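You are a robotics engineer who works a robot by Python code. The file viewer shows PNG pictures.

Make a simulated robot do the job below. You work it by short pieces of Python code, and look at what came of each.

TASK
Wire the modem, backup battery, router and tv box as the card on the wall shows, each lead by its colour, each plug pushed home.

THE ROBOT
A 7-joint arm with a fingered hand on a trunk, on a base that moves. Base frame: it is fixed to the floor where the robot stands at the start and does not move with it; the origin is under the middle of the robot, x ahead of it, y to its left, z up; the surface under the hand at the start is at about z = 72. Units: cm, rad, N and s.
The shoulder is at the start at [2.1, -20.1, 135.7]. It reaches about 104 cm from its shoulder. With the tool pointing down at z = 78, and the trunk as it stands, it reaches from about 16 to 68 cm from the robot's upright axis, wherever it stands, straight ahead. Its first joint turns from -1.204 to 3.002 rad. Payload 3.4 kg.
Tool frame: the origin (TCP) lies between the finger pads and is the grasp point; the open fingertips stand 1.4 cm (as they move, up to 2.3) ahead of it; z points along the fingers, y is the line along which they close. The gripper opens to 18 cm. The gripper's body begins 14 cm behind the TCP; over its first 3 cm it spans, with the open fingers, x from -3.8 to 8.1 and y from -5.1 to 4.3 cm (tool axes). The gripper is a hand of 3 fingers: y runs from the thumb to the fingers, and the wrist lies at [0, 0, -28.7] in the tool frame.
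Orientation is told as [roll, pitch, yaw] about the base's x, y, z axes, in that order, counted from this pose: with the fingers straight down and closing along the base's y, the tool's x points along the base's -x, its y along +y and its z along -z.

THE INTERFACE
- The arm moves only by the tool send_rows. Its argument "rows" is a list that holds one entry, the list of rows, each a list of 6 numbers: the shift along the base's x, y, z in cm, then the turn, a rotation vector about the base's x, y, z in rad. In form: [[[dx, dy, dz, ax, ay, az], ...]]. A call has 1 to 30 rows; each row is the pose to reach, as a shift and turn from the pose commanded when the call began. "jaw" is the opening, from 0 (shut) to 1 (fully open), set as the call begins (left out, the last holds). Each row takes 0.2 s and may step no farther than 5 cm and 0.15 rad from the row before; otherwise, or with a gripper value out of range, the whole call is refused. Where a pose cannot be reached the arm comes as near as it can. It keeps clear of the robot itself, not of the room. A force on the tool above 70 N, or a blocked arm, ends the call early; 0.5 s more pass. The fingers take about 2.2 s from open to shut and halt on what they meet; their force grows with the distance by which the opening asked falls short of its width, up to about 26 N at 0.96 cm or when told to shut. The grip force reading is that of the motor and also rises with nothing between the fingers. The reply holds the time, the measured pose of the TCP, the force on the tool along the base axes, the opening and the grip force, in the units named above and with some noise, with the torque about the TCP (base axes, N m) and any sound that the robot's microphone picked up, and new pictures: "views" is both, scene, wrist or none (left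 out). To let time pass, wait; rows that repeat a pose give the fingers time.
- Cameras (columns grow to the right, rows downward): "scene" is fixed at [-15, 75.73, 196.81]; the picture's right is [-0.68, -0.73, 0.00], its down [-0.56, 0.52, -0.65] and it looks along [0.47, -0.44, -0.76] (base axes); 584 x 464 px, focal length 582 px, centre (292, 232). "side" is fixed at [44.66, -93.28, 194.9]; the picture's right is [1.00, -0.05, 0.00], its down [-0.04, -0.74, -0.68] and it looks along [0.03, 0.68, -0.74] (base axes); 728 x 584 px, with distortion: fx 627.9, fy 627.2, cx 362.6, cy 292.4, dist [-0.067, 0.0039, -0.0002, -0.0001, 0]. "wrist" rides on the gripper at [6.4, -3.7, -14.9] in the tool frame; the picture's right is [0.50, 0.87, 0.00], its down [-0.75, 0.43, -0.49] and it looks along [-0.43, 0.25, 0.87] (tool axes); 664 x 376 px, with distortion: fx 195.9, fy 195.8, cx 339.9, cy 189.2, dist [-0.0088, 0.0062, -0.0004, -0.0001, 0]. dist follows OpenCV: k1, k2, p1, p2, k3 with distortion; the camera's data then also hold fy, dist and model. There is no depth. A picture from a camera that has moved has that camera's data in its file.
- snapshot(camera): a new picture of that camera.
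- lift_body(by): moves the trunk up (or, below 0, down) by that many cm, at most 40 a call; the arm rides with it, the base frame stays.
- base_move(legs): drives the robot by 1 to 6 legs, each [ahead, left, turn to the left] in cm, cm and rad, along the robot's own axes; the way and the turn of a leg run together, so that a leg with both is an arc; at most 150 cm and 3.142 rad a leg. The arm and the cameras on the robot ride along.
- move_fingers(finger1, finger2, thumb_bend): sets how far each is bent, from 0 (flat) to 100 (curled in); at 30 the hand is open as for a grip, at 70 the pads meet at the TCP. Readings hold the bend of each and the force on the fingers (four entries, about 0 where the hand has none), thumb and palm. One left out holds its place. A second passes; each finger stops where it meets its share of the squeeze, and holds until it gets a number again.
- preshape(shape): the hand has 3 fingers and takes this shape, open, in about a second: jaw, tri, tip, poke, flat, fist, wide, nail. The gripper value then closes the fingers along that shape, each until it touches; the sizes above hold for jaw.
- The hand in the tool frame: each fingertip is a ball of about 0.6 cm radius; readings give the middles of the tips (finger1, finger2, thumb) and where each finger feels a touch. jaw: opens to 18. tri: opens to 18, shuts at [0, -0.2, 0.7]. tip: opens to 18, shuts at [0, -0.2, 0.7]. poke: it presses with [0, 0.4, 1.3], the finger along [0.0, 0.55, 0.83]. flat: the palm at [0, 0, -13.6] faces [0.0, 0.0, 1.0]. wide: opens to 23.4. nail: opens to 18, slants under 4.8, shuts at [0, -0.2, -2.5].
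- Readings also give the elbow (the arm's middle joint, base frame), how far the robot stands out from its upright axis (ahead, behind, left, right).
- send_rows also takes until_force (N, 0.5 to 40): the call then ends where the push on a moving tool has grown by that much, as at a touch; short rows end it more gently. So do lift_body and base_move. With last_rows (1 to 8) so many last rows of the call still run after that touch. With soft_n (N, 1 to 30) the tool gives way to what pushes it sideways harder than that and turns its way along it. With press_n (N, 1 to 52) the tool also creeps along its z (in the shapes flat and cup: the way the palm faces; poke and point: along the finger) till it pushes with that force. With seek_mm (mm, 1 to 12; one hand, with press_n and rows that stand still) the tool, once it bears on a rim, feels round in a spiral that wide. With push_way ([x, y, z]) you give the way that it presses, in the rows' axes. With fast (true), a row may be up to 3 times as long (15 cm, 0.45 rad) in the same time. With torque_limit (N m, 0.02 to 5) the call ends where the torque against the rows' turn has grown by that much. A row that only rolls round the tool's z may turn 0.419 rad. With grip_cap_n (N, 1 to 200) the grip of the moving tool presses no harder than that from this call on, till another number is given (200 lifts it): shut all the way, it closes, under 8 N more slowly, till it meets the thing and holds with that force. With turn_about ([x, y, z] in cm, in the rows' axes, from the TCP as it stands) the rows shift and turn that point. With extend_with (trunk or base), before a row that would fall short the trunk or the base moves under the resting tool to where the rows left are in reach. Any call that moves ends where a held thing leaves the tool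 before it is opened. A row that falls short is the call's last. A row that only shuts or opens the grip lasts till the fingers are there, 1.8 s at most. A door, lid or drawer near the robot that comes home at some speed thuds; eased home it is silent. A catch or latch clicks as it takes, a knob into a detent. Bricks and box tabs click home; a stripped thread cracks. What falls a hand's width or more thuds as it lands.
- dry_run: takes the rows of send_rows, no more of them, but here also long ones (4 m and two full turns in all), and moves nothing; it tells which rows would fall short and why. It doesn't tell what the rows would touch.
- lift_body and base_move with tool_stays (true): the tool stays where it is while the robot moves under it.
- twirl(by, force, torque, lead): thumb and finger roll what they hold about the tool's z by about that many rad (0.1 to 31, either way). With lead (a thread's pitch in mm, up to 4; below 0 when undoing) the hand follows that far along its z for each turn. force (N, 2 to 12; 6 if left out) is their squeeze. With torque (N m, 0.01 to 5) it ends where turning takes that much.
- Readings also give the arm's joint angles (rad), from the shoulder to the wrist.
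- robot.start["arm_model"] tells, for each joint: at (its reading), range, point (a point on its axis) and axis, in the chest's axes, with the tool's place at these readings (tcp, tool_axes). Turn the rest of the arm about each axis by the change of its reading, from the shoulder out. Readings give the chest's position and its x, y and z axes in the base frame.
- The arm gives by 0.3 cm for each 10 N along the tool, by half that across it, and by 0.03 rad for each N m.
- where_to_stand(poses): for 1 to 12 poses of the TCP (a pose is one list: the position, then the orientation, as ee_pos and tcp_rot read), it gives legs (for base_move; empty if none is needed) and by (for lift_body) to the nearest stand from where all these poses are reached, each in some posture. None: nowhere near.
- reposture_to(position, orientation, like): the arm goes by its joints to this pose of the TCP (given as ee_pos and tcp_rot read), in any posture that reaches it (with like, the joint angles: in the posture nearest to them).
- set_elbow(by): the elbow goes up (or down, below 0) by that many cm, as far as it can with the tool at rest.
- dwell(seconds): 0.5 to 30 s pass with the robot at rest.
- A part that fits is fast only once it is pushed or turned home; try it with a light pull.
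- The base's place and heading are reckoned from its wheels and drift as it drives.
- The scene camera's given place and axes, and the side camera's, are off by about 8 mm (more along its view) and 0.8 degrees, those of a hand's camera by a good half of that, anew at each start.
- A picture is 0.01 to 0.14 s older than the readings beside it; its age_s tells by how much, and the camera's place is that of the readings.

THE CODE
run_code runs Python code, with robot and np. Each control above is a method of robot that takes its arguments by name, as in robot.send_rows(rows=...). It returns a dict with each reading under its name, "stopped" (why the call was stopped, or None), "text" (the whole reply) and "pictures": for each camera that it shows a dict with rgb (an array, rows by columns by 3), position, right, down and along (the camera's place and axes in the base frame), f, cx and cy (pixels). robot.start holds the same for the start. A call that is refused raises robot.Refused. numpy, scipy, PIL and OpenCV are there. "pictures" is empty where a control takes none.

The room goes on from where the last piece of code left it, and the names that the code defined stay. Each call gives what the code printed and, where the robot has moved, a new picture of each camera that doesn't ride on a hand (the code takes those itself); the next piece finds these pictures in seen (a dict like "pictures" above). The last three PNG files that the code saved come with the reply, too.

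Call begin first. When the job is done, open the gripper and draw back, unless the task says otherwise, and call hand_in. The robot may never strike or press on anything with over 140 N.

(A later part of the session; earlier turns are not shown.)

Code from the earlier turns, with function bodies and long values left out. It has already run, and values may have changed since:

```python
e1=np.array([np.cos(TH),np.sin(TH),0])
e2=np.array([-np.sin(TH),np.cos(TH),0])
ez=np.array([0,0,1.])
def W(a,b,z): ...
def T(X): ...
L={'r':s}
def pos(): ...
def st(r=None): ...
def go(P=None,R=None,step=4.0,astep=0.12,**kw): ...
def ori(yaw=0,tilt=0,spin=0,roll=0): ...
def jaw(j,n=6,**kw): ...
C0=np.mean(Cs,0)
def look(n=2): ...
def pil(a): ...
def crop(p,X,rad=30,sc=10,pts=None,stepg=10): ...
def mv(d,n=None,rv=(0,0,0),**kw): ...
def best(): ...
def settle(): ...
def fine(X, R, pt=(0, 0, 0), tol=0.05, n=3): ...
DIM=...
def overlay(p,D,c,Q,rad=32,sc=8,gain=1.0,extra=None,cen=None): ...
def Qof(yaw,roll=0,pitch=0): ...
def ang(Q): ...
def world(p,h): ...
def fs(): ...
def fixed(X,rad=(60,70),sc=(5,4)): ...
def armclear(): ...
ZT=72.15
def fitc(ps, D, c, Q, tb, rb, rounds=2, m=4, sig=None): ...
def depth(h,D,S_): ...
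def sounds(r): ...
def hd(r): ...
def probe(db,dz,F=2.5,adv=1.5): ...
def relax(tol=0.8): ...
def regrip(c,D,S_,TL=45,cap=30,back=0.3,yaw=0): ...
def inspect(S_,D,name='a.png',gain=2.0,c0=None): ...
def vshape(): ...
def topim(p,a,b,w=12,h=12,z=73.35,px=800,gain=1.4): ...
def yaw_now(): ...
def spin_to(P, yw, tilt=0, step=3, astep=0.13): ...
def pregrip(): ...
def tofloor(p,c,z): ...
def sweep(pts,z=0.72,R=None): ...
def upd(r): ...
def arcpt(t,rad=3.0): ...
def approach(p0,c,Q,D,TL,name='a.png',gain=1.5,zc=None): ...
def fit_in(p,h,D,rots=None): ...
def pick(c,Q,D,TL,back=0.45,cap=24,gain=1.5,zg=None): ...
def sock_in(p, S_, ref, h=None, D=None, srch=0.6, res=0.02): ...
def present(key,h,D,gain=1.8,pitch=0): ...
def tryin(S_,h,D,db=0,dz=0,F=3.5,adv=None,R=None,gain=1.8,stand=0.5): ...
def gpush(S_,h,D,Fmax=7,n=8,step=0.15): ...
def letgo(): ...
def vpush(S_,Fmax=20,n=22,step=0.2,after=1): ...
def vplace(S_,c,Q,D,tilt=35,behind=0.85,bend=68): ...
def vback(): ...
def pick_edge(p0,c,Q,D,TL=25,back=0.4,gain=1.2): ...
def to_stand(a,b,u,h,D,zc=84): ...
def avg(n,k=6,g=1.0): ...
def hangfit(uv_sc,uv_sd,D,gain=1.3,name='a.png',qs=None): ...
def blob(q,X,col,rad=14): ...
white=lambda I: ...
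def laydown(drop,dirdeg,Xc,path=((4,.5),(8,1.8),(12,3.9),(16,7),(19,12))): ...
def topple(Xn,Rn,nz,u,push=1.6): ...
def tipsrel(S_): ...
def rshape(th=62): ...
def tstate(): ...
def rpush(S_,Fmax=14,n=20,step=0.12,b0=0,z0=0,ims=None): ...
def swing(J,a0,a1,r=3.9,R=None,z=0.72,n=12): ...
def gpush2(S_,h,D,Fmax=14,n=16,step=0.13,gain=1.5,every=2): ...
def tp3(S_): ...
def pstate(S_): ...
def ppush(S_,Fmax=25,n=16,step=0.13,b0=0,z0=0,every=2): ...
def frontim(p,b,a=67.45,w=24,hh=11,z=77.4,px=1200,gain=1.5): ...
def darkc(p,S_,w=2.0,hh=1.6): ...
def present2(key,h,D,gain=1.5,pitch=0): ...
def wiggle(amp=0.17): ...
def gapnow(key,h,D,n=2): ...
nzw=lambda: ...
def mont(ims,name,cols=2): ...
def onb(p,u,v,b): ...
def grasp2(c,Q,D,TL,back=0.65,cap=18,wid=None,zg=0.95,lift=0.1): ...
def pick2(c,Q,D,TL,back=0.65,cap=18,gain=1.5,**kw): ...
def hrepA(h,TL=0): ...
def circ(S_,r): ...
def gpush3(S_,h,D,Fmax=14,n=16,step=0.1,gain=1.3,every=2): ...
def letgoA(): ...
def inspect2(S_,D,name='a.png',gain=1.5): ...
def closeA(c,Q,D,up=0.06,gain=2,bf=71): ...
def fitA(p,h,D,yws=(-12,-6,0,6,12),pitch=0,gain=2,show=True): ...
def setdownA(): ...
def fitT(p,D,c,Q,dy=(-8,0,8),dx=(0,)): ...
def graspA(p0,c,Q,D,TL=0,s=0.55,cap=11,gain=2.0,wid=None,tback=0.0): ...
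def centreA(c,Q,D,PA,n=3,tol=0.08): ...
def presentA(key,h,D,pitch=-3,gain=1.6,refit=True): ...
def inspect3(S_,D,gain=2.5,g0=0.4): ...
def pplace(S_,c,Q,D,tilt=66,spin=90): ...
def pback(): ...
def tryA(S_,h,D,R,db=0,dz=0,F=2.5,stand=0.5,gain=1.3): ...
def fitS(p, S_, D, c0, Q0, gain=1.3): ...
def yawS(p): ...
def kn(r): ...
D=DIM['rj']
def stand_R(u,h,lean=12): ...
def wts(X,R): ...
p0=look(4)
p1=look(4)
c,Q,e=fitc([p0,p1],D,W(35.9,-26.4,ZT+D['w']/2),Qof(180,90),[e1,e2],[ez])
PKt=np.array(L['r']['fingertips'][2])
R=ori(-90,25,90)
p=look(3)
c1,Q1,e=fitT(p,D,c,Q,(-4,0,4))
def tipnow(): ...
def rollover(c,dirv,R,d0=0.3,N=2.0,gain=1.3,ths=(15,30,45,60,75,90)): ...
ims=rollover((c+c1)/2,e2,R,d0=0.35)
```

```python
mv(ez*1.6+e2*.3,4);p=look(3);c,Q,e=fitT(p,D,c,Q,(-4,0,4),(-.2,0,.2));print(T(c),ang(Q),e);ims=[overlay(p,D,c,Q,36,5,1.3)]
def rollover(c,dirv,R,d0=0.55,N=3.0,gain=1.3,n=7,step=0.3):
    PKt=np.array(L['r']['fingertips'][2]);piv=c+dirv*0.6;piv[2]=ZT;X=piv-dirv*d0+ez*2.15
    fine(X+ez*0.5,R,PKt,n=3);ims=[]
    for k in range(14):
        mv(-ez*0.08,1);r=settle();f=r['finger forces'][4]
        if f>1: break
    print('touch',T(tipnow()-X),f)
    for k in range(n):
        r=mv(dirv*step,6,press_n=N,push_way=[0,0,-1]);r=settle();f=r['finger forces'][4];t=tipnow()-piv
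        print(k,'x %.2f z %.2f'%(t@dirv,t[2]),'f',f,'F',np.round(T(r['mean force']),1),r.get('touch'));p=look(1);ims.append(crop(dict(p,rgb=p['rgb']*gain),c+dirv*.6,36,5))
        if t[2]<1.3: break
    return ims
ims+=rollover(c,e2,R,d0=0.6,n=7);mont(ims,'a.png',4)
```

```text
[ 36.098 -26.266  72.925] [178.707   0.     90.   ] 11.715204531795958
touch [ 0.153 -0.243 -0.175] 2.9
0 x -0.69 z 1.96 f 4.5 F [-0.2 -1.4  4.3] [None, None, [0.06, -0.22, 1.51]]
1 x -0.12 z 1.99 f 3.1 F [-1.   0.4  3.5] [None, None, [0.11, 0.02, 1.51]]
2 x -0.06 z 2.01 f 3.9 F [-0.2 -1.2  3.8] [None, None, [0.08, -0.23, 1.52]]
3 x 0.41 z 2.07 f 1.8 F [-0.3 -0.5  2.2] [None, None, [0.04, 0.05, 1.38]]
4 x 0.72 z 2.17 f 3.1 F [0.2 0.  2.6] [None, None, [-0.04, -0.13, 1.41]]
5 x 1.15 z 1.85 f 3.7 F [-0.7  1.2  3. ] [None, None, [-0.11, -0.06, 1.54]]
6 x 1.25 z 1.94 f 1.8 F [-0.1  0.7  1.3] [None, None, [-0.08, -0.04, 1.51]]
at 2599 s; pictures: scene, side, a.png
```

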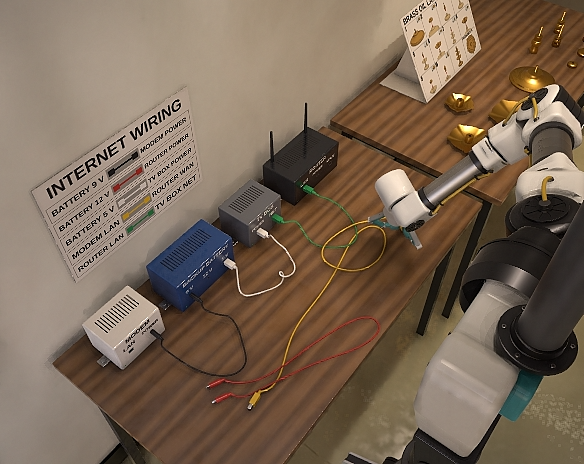

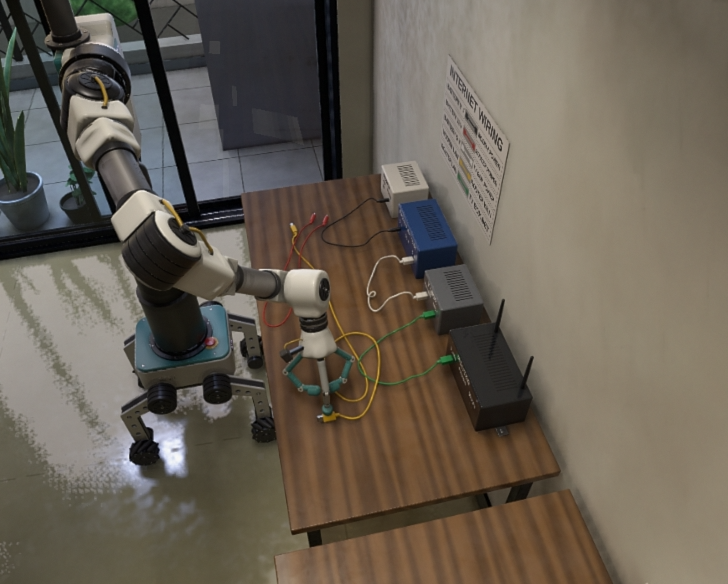

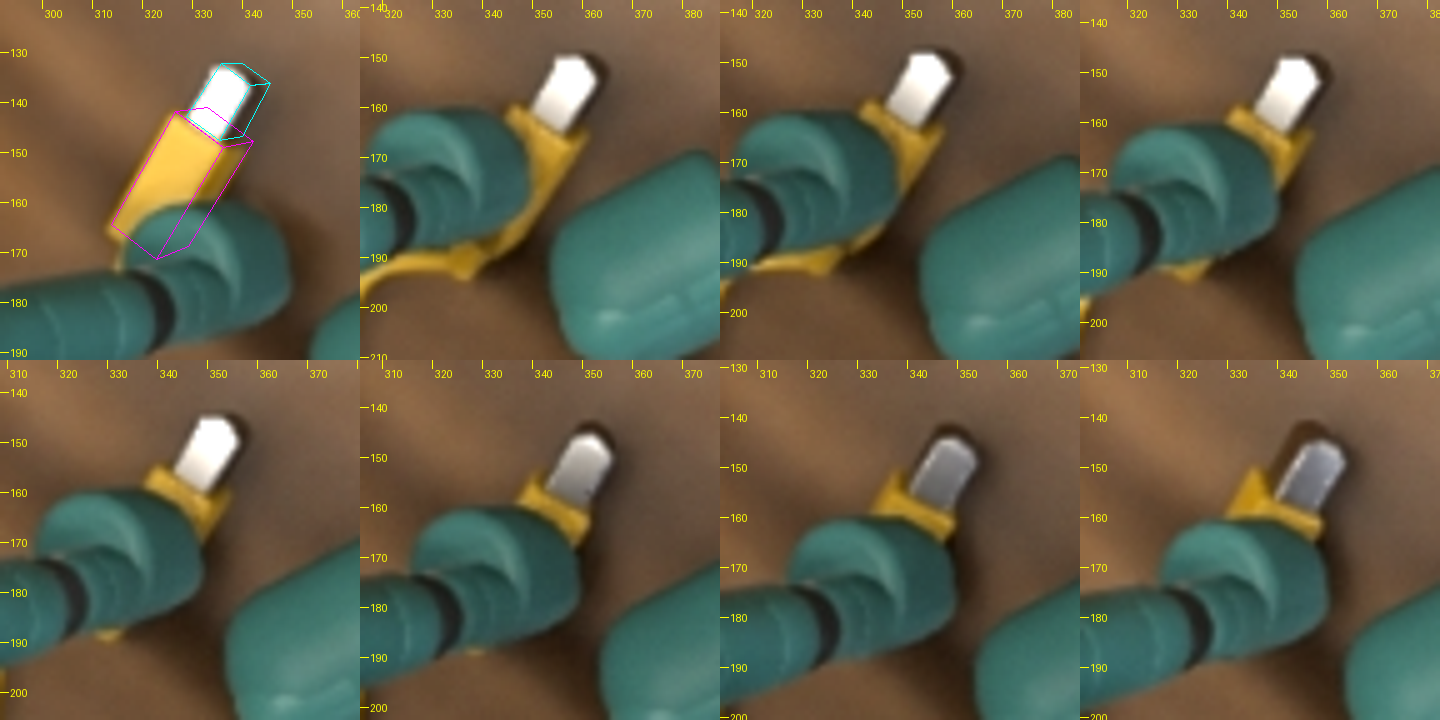

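```python
rows=[list(map(float,np.r_[e2*x+ez*z,0,0,0])) for x,z in ((0.15,-0.2),(0.3,-0.42),(0.45,-0.68),(0.55,-0.9))]
r=upd(robot.send_rows(rows=[rows]));r=settle();fs();p=look(1);ims=[crop(dict(p,rgb=p['rgb']*1.3),c+e2*.6,40,6)]
mv(e2*0.6+ez*0.3,2);mv(ez*3+e2*.5,4);p=look(2);ims.append(crop(dict(p,rgb=p['rgb']*1.3),c+e2*.6,40,6))
mont(ims+fixed(c,(30,36),(8,6)),'a.png',4)
```

```text
ff [0.0, 0.0, 0.1] gf 0.0 tips [[1.43, 0.79, -4.58], [-1.45, 0.73, -4.56], [0.08, -0.01, 0.74]] touch None F [ 0.073 -0.226  0.06 ]
at 2605 s; pictures: scene, side, a.png
```

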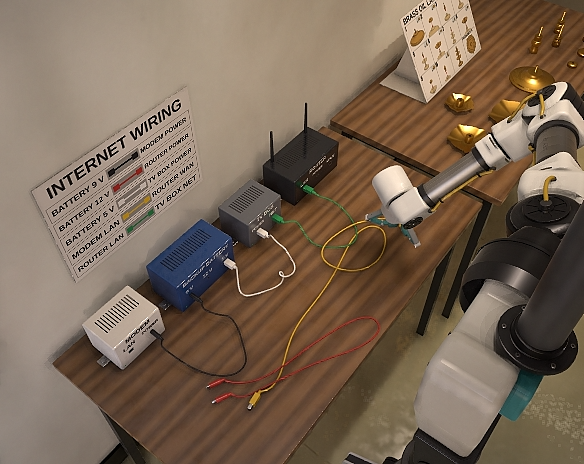

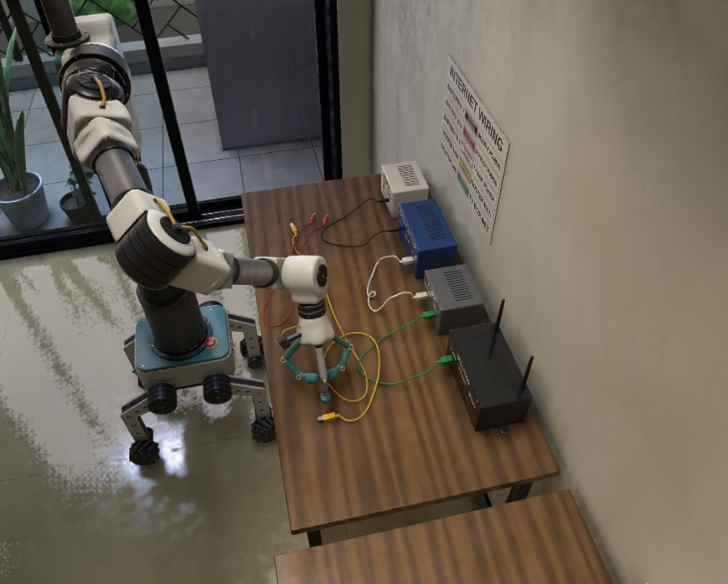

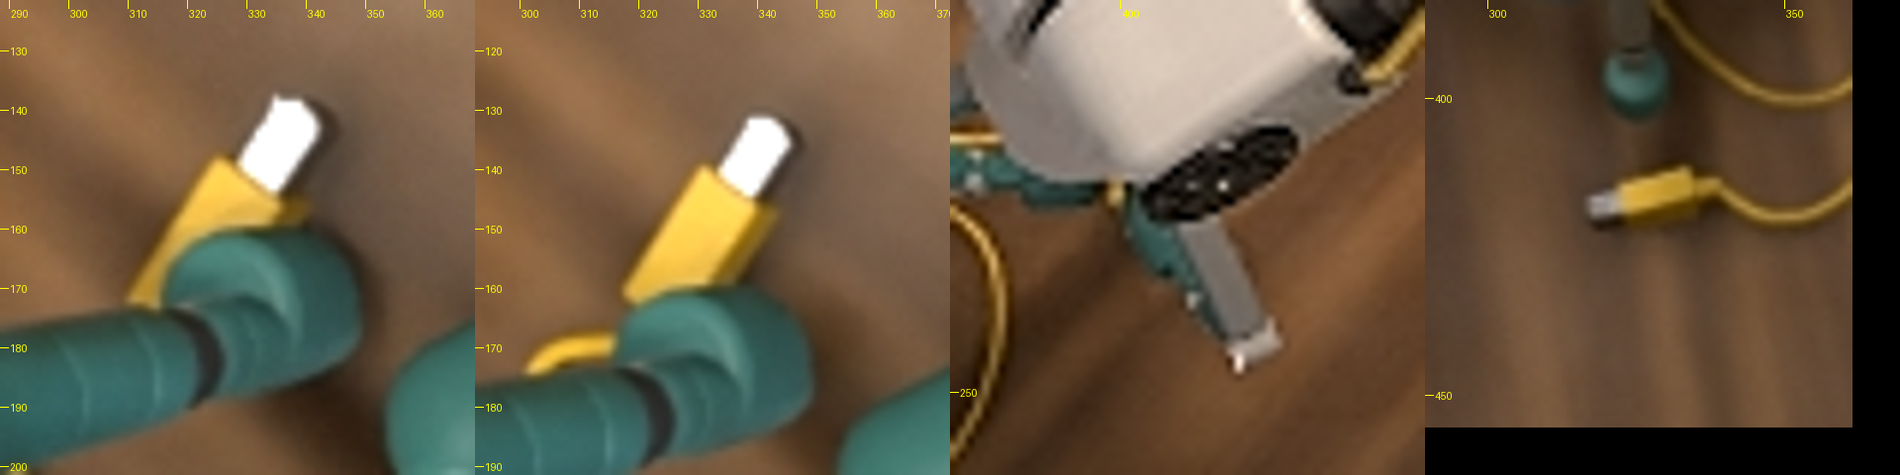

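```python
c,Q,e=fitT(p,D,c,Q,(-4,0,4),(-.2,0,.2));print(T(c),ang(Q),e)
def rollfast(c,dirv,R,d0=0.45,N=4,ths=(12,25,38,50,62,74),gain=1.3):
    PKt=np.array(L['r']['fingertips'][2]);piv=c+dirv*0.6;piv[2]=ZT;X=piv+dirv*(0.55-d0)+ez*2.1
    fine(X+ez*0.4,R,PKt,n=4,tol=0.06);ims=[]
    for k in range(14):
        mv(-ez*0.08,1);r=settle();f=r['finger forces'][4]
        if f>N*0.8: break
    t=tipnow()-piv;print('touch x %.2f z %.2f'%(t@dirv,t[2]),f,T(r['mean force']));p=look(1);ims.append(crop(dict(p,rgb=p['rgb']*gain),c+dirv*.6,40,6))
    d=np.clip(0.55-t@dirv,0.2,0.6);rows=[]
    for th in ths:
        a=np.radians(th);x=-d*np.cos(a)+1.55*np.sin(a)+d;z=d*np.sin(a)+1.55*np.cos(a)-1.55;rows.append(list(map(float,np.r_[dirv*x+ez*(z-0.03),0,0,0])))
    r=upd(robot.send_rows(rows=[rows]));r=settle();fs();p=look(1);ims.append(crop(dict(p,rgb=p['rgb']*gain),c+dirv*.6,40,6))
    return ims
ims=rollfast(c,e2,R);mont(ims+fixed(c,(30,36),(8,6)),'a.png',4)
```

```text
[ 36.212 -25.781  72.925] [176.541   0.     90.   ] 12.164085712284667
touch x 0.12 z 1.95 3.7 [-0.015 -0.089  3.57 ]
ff [0.0, 0.1, 0.0] gf 0.0 tips [[1.43, 0.79, -4.58], [-1.45, 0.73, -4.56], [0.02, 0.05, 0.84]] touch None F [ 0.119  0.162 -0.07 ]
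at 2621 s; pictures: scene, side, a.png
```

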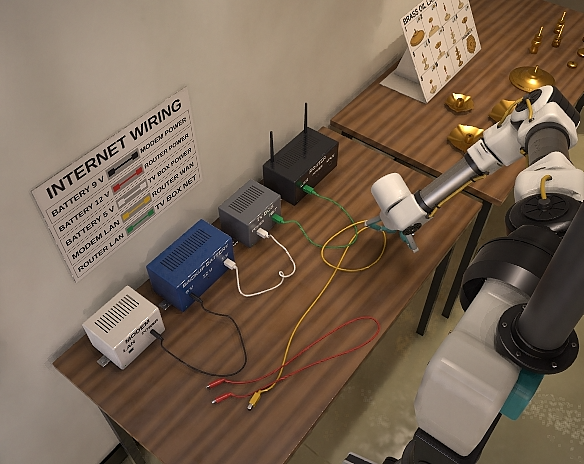

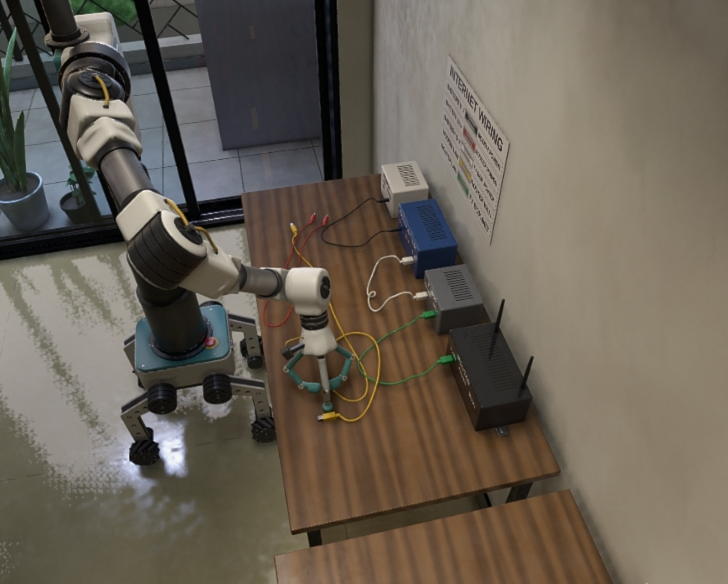

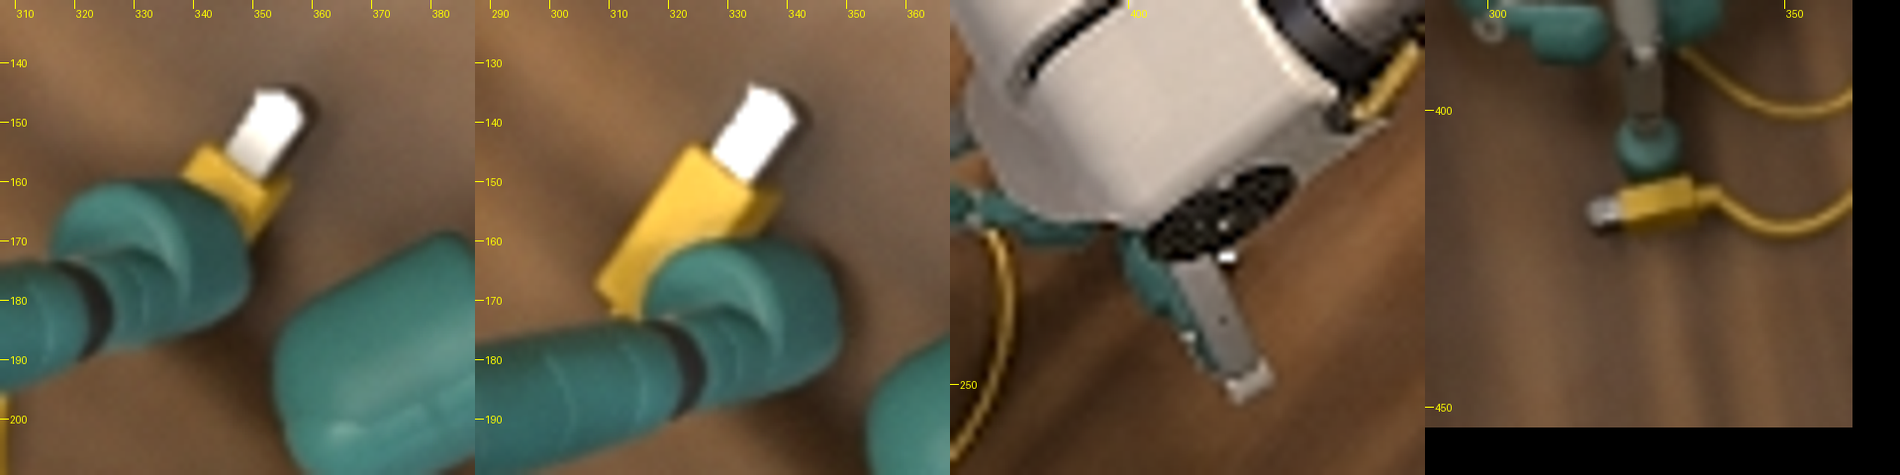

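```python
mv(e2*0.3+ez*2.2,4);p=look(3);c,Q,e=fitT(p,D,c,Q,(-4,0,4),(-.2,0,.2));print(T(c),ang(Q),e)
def pushover(c,dirv,R,z0=1.5,path=((.25,0),(.55,.22),(.9,.4),(1.3,.5),(1.7,.5),(2.1,.42),(2.4,.4)),gain=1.3):
    PKt=np.array(L['r']['fingertips'][2]);X=c-dirv*(0.6+0.4+0.25);X[2]=ZT+z0
    go(X-dirv*.4+ez*1.5-R@PKt,R,step=1);go(X-dirv*.4-R@PKt,R,step=.5);fine(X,R,PKt,n=3,tol=0.06);ims=[];prev=(0,0)
    for x,z in path:
        mv(dirv*(x-prev[0])+ez*(z-prev[1]),2);prev=(x,z);p=look(1);t=tipnow()-c;print('x %.2f z %.2f'%(t@dirv,tipnow()[2]-ZT),L['r']['finger forces'][4],L['r'].get('touch'));ims.append(crop(dict(p,rgb=p['rgb']*gain),c+dirv*.6,36,5))
    return ims
ims=pushover(c,np.cross(Q[:,0],ez),R);mont(ims+fixed(c,(30,36),(6,5))[1:],'a.png',4)
```

```text
[ 36.258 -25.605  72.925] [174.264   0.     90.   ] 12.556350977948302
x -1.07 z 1.52 0.0 None
x -0.66 z 1.71 0.0 None
x -0.39 z 1.90 0.1 None
x 0.11 z 2.01 0.2 None
x 0.45 z 1.95 0.2 None
x 0.89 z 1.92 0.3 None
x 1.18 z 1.87 0.2 None
at 2641 s; pictures: scene, side, a.png
```

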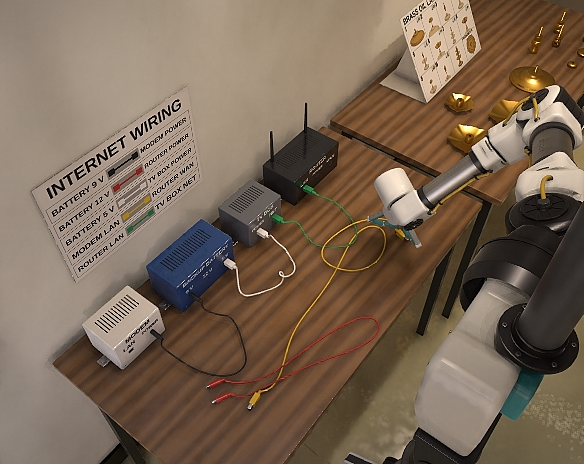

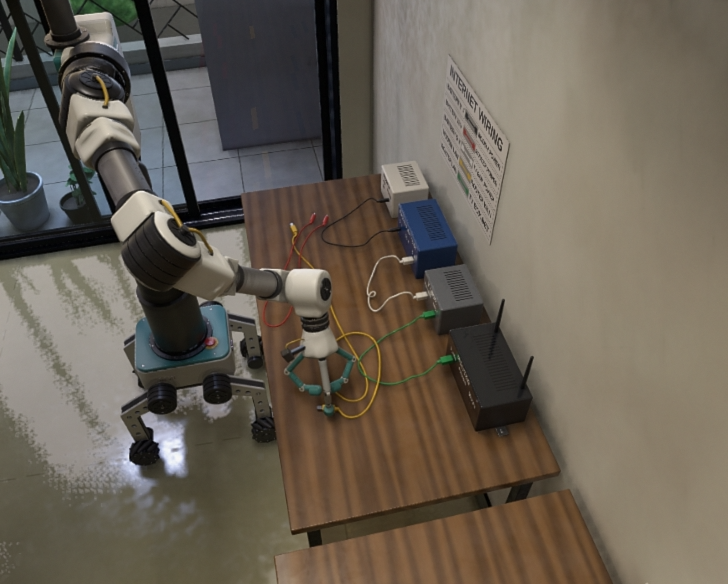

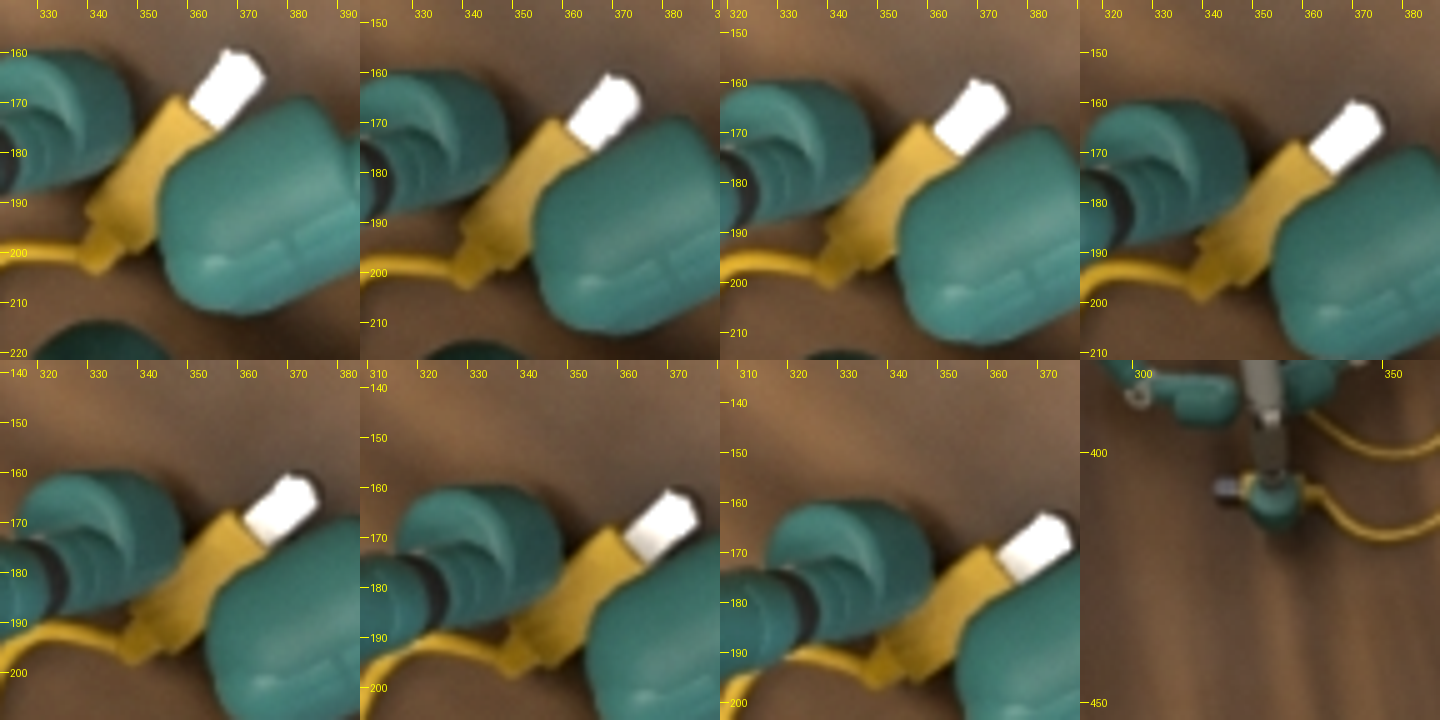

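```python
mv(-e2*0.8,2);mv(ez*8,4);go(W(36,-20,86),ori(-20,5,0));upd(robot.preshape(shape='jaw'));jaw(0.45,4)
go(W(42,10,86),ori(-20,0,0));go(W(45,41,80),ori(-25,0,0));st();armclear();print(L['r']['chest position'],L['r']['trunk travel left (down, up)'])
p0=look(4);D=DIM['bar'];ims=[]
cr1,Qr1,e=fitT(p0,D,W(48.3,41.1,ZT+D['t']/2),Qof(66),(-8,0,8),(-.2,.2));print(T(cr1),ang(Qr1),e)
cr2,Qr2,e=fitT(p0,D,W(44.8,42.7,ZT+D['t']/2),Qof(65),(-8,0,8),(-.2,.2));print(T(cr2),ang(Qr2),e)
mont([topim(p0,44,38,20,20,72.6,700,1.4),overlay(p0,D,cr1,Qr1,30,7,1.4),overlay(p0,D,cr2,Qr2,30,7,1.4)],'a.png',3)
```

```text
t 2654.8 T [44.823 40.826 79.78 ] rpy [0.001, 0.006, -0.264] F [ 0.5    1.131 -0.4  ] w 8.05 gf 0.1 stop None q [1.258, 0.269, -1.864, 1.78, 1.176, -1.285, 0.473]
arm clear: table 31.4 wall 32.9 elbow [ 36.56    7.613 120.017]
[-6.61, 33.81, 132.73] [-43.4, 10.9]
[48.144 40.887 72.675] [65.324  0.     0.   ] 5.4928128548753365
[44.62  42.634 72.675] [63.52  0.    0.  ] 7.175267007554537
at 2656 s; pictures: scene, side, a.png
```

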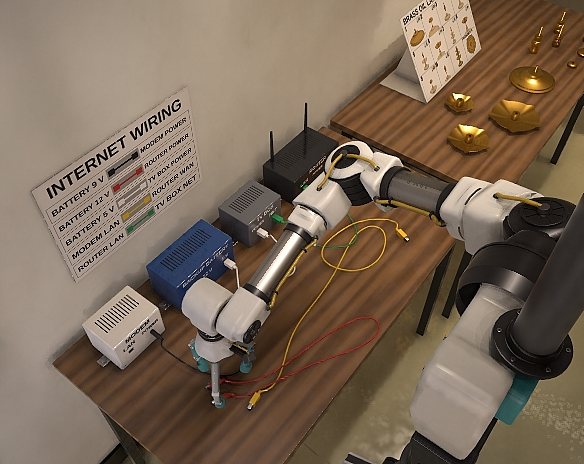

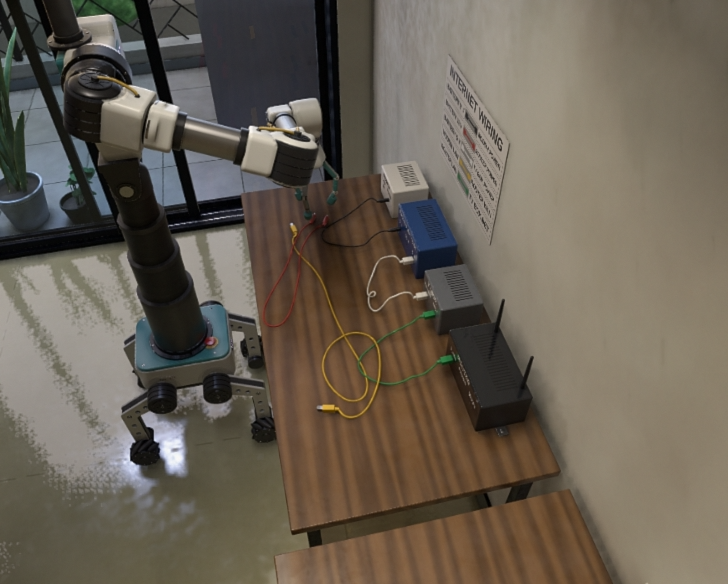

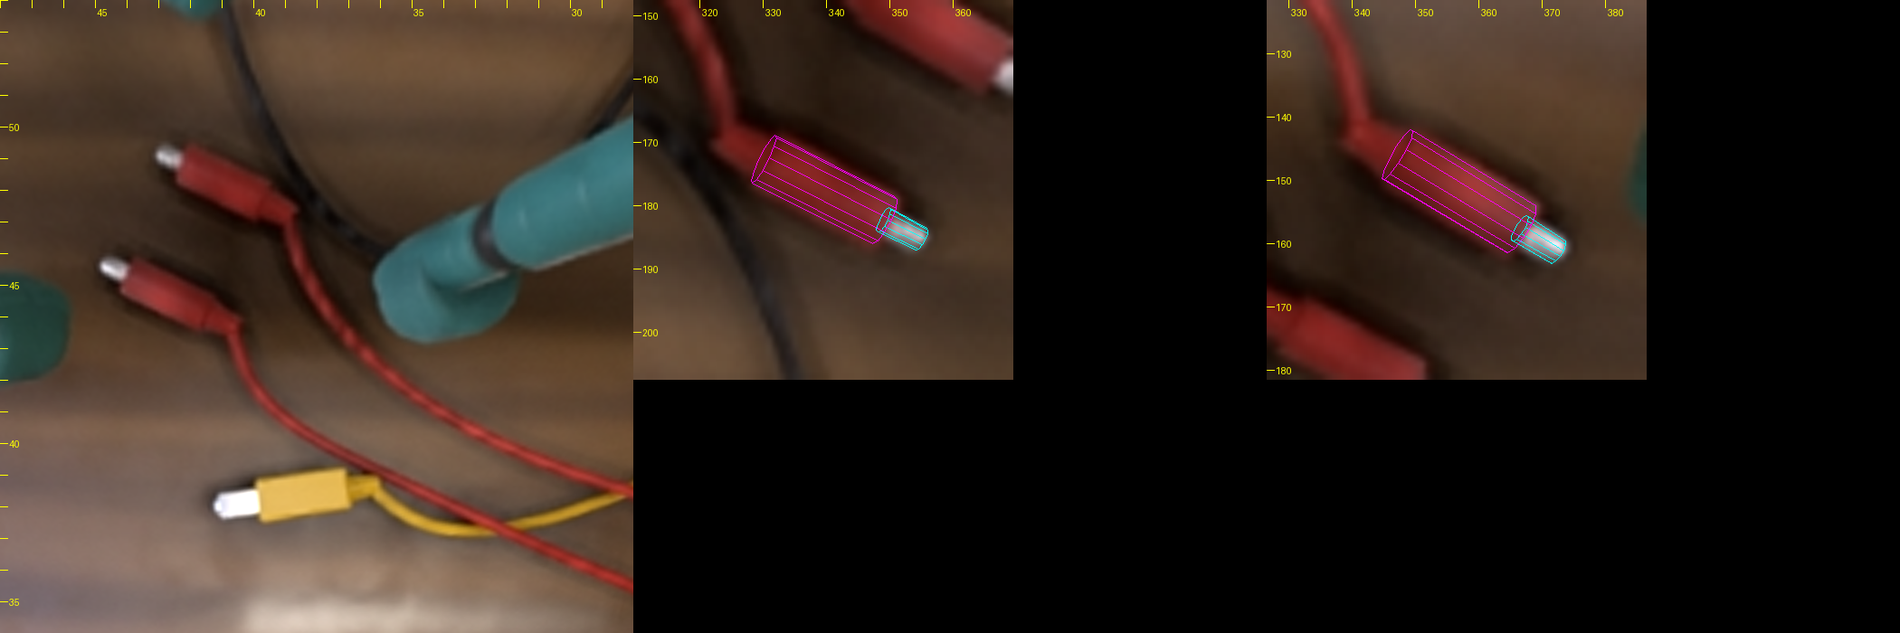

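```python
c,Q,pa,ims=graspA(p0,cr2,Qr2,D,cap=11,s=0.3,tback=0.8,gain=1.5);fs()
mont(ims+fixed(c,(30,36),(6,5)),'a.png',4)
```

```text
turned -2 q7 0.508
ff [0.1, 0.0, 0.0] gf 0.1 tips [[1.42, 0.99, 0.68], [-1.49, 0.86, 0.69], [0.0, -2.87, 0.68]] touch None F [ 0.367  0.069 -0.25 ]
in tool [0.04 1.64 1.25] dyaw 1.2 8.5
touch at 0.56 [0.0, 0.7, 0.0, 0.0, 0.1, 0.1] [[1.42, 0.99, 0.68], [-1.54, 0.93, 0.74], [0.0, -2.87, 0.68]]
in tool [0.085 1.577 0.732] wanted [0.   1.62 0.72] [63.403  0.     0.   ]
ff [0.0, 0.1, 0.0] gf 0.1 tips [[1.42, 0.99, 0.68], [-1.46, 0.87, 0.67], [0.0, -2.87, 0.68]] touch None F [ 0.588 -0.355  0.89 ]
at 2674 s; pictures: scene, side, a.png
```

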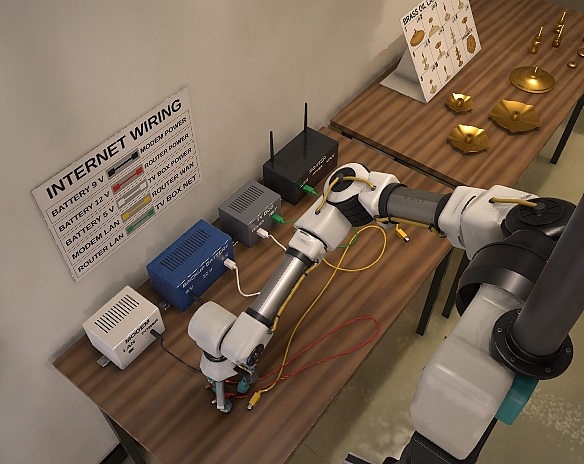

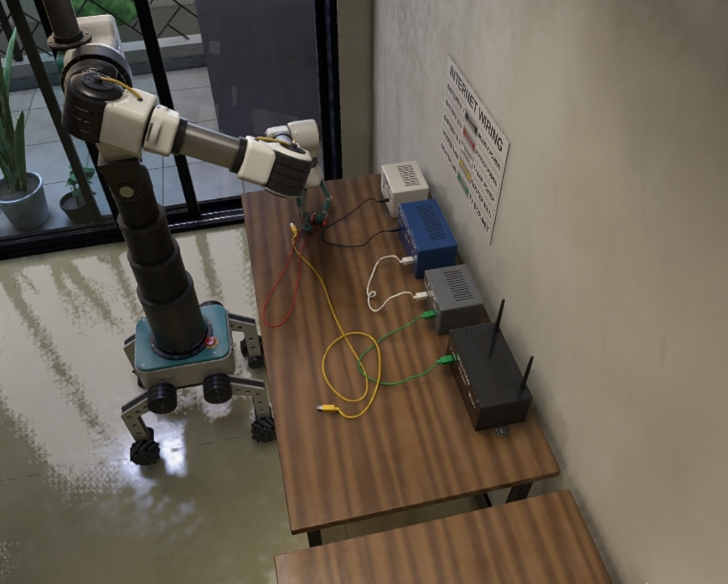

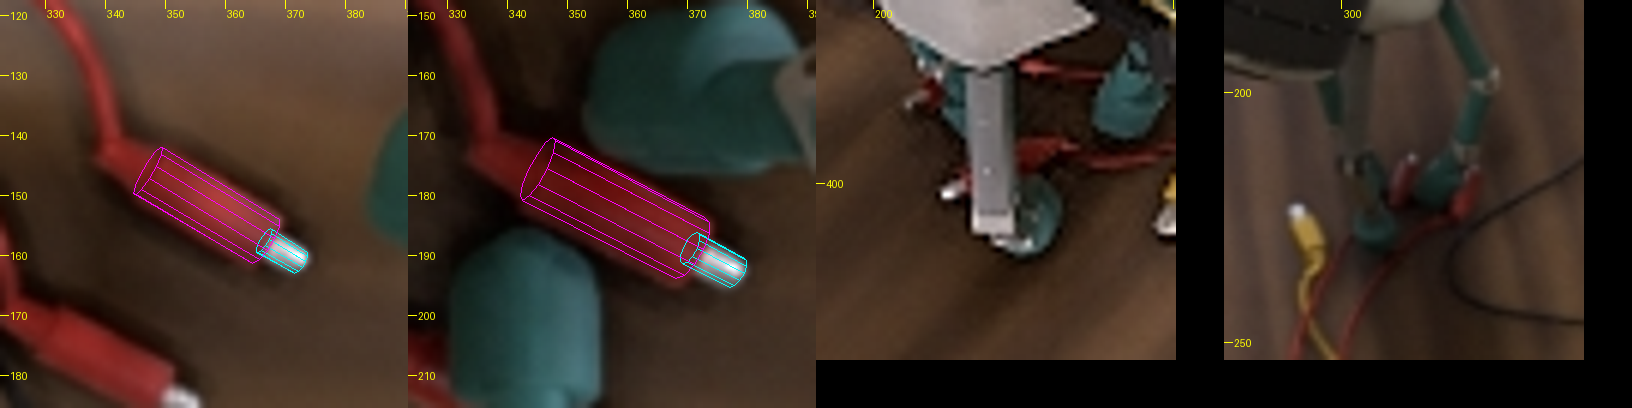

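```python
mv(ez*0.08,1);PA=np.array([0,1.15,.72]);c,Q,p=centreA(c,Q,D,PA,n=2)
h0,h,ims=closeA(c,Q,D,gain=1.5,bf=71);mont(ims,'a.png',2)
```

```text
in tool [0.   1.56 0.8 ] 9.3 table f 0.0
in tool [-0.03  1.18  0.78] 7.9 table f 0.1
ff [6.0, 5.9, 0.0] gf 5.8 tips [[0.89, 0.53, 0.69], [-0.99, 0.49, 0.73], [0.0, -2.87, 0.68]] touch [[0.54, 0.55, 0.8], [-0.62, 0.41, 0.86], None] F [0.493 0.037 0.02 ]
[68.0, 68.0, 60.0]
in hand c [-0.035  1.019  0.807] yaw,pitch,roll [ 2.467 -0.364 -0.071]
ff [6.0, 6.0, 0.0] gf 5.5 tips [[0.89, 0.53, 0.69], [-0.99, 0.49, 0.73], [0.0, -2.87, 0.68]] touch [[0.48, 0.52, 0.79], [-0.57, 0.53, 0.86], None] F [ 0.059 -0.365 -0.29 ]
in hand c [-0.02   1.026  0.811] yaw,pitch,roll [ 3.17  -0.362 -0.076]
at 2682 s; pictures: scene, side, a.png
```

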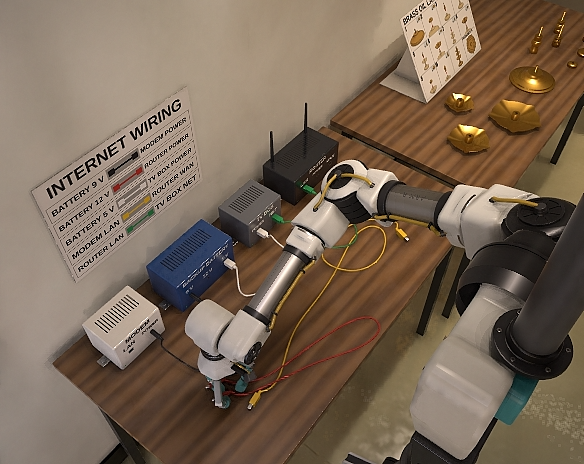

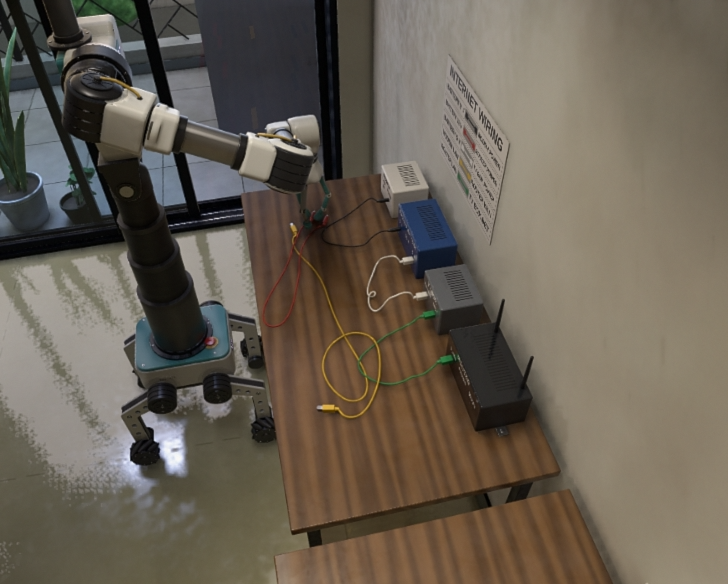

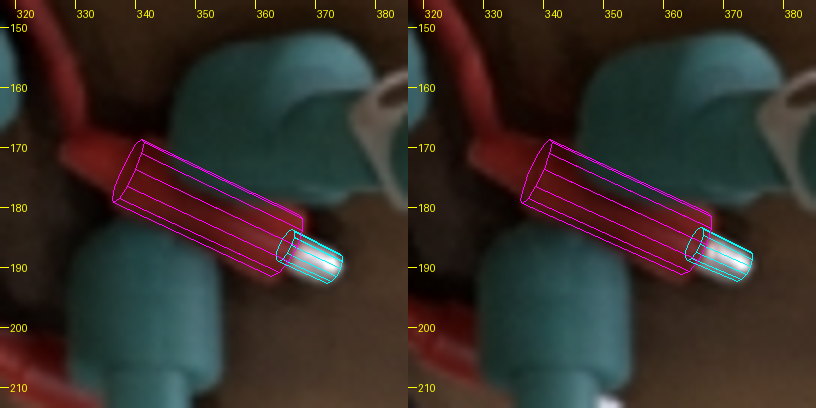

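```python
go(W(44,40,79),ori(65,0,-90),step=1.5);go(W(43,30,84),ori(30,0,-90),step=1.5,astep=.1);go(W(41,18,85),ori(-10,0,-90),step=1.5,astep=.1);fs()
ims=fixed(pos(),(90,110),(3,2.5))
go(W(38,5,83),ori(-50,0,-90),step=1.5,astep=.1);go(W(32,-8,78),ori(-85,0,-90),step=1.5,astep=.1);settle();fs();st();armclear()
p=look();ims+=[pil(p['rgb']*1.2),overlay(p,D,*world(p,h),30,7,1.2)];mont(ims,'a.png',2)
```

```text
ff [5.9, 5.8, 0.0] gf 6.1 tips [[0.89, 0.53, 0.69], [-0.99, 0.49, 0.73], [0.0, -2.87, 0.68]] touch [[0.49, 0.55, 0.74], [-0.69, 0.49, 0.84], None] F [-0.055 -0.904 -0.2  ]
ff [5.6, 5.7, 0.0] gf 5.9 tips [[0.89, 0.53, 0.69], [-0.99, 0.49, 0.73], [0.0, -2.87, 0.68]] touch [[0.52, 0.48, 0.87], [-0.61, 0.47, 0.81], None] F [-0.475 -0.05  -0.01 ]
t 2694.1 T [32.006 -8.055 77.97 ] rpy [0.004, -0.004, -2.885] F [ 0.483  1.033 -0.5  ] w 1.98 gf 5.9 stop None q [0.89, 1.454, -1.669, 2.154, 1.0, -1.0, 2.358]
arm clear: table 29.7 wall 46.0 elbow [  6.095 -23.238 127.735]
at 2695 s; pictures: scene, side, a.png
```

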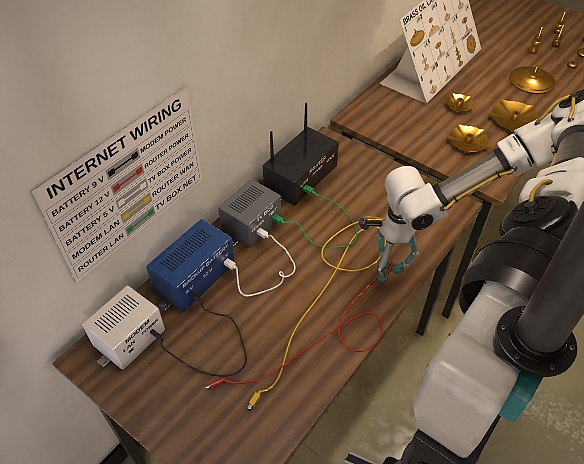

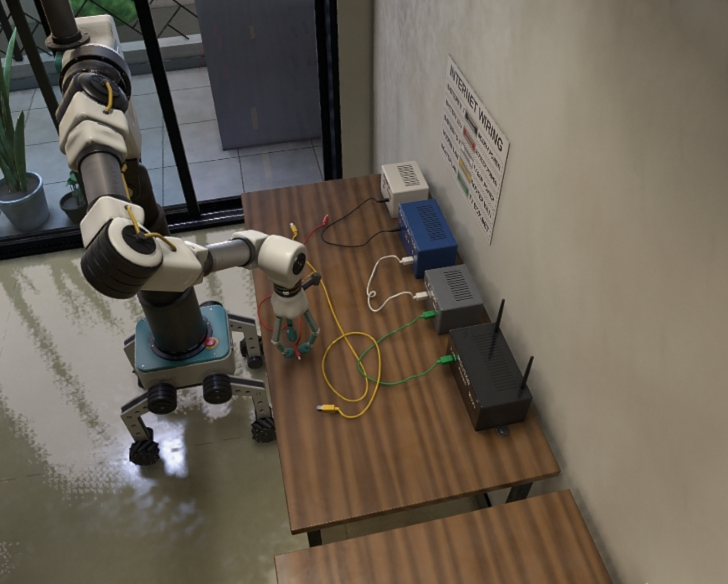

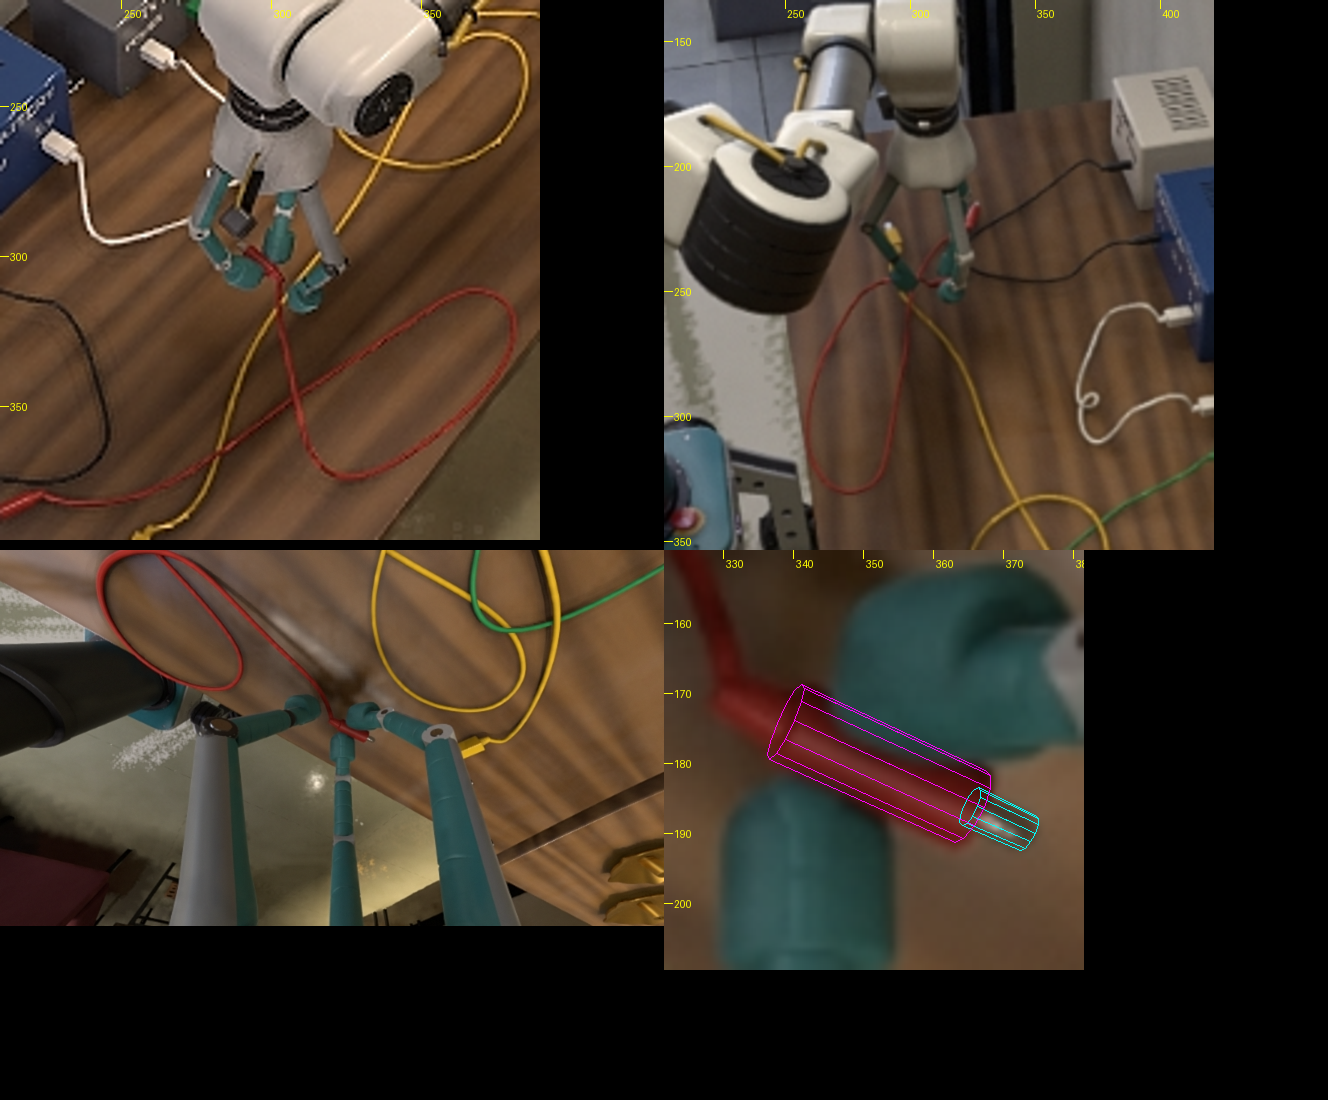

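```python
go(W(32,-7,74.6),step=1);setdownA();mv(ez*3,2);p=look(2);ims=[topim(p,34,-6,20,20,72.6,600,1.4)]
go(W(38,8,86),ori(-110,0,0));go(W(44,28,84),ori(-60,0,0));jaw(0.45,3);go(W(48,40,79),ori(-25,0,0));st()
p0=look(4);cr1,Qr1,e=fitT(p0,D,cr1,Qr1,(-8,0,8),(-.3,0,.3));print(T(cr1),ang(Qr1),e)
mont(ims+[topim(p0,46,38,16,16,72.6,600,1.4),overlay(p0,D,cr1,Qr1,30,7,1.4)],'a.png',3)
```

```text
ff [0.0, 0.0, 0.1] gf 0.0 tips [[1.64, 0.85, 0.7], [-1.78, 0.99, 0.72], [0.0, -2.87, 0.68]] touch None F [-0.008  0.245  0.07 ]
t 2710.1 T [48.04  39.946 79.07 ] rpy [-0.001, 0.004, -0.268] F [-0.673  0.218  0.4  ] w 8.05 gf 0.0 stop None q [1.225, 0.265, -1.817, 1.676, 1.182, -1.286, 0.368]
[48.201 40.926 72.675] [65.975  0.     0.   ] 6.1511505307492795
at 2711 s; pictures: scene, side, a.png
```

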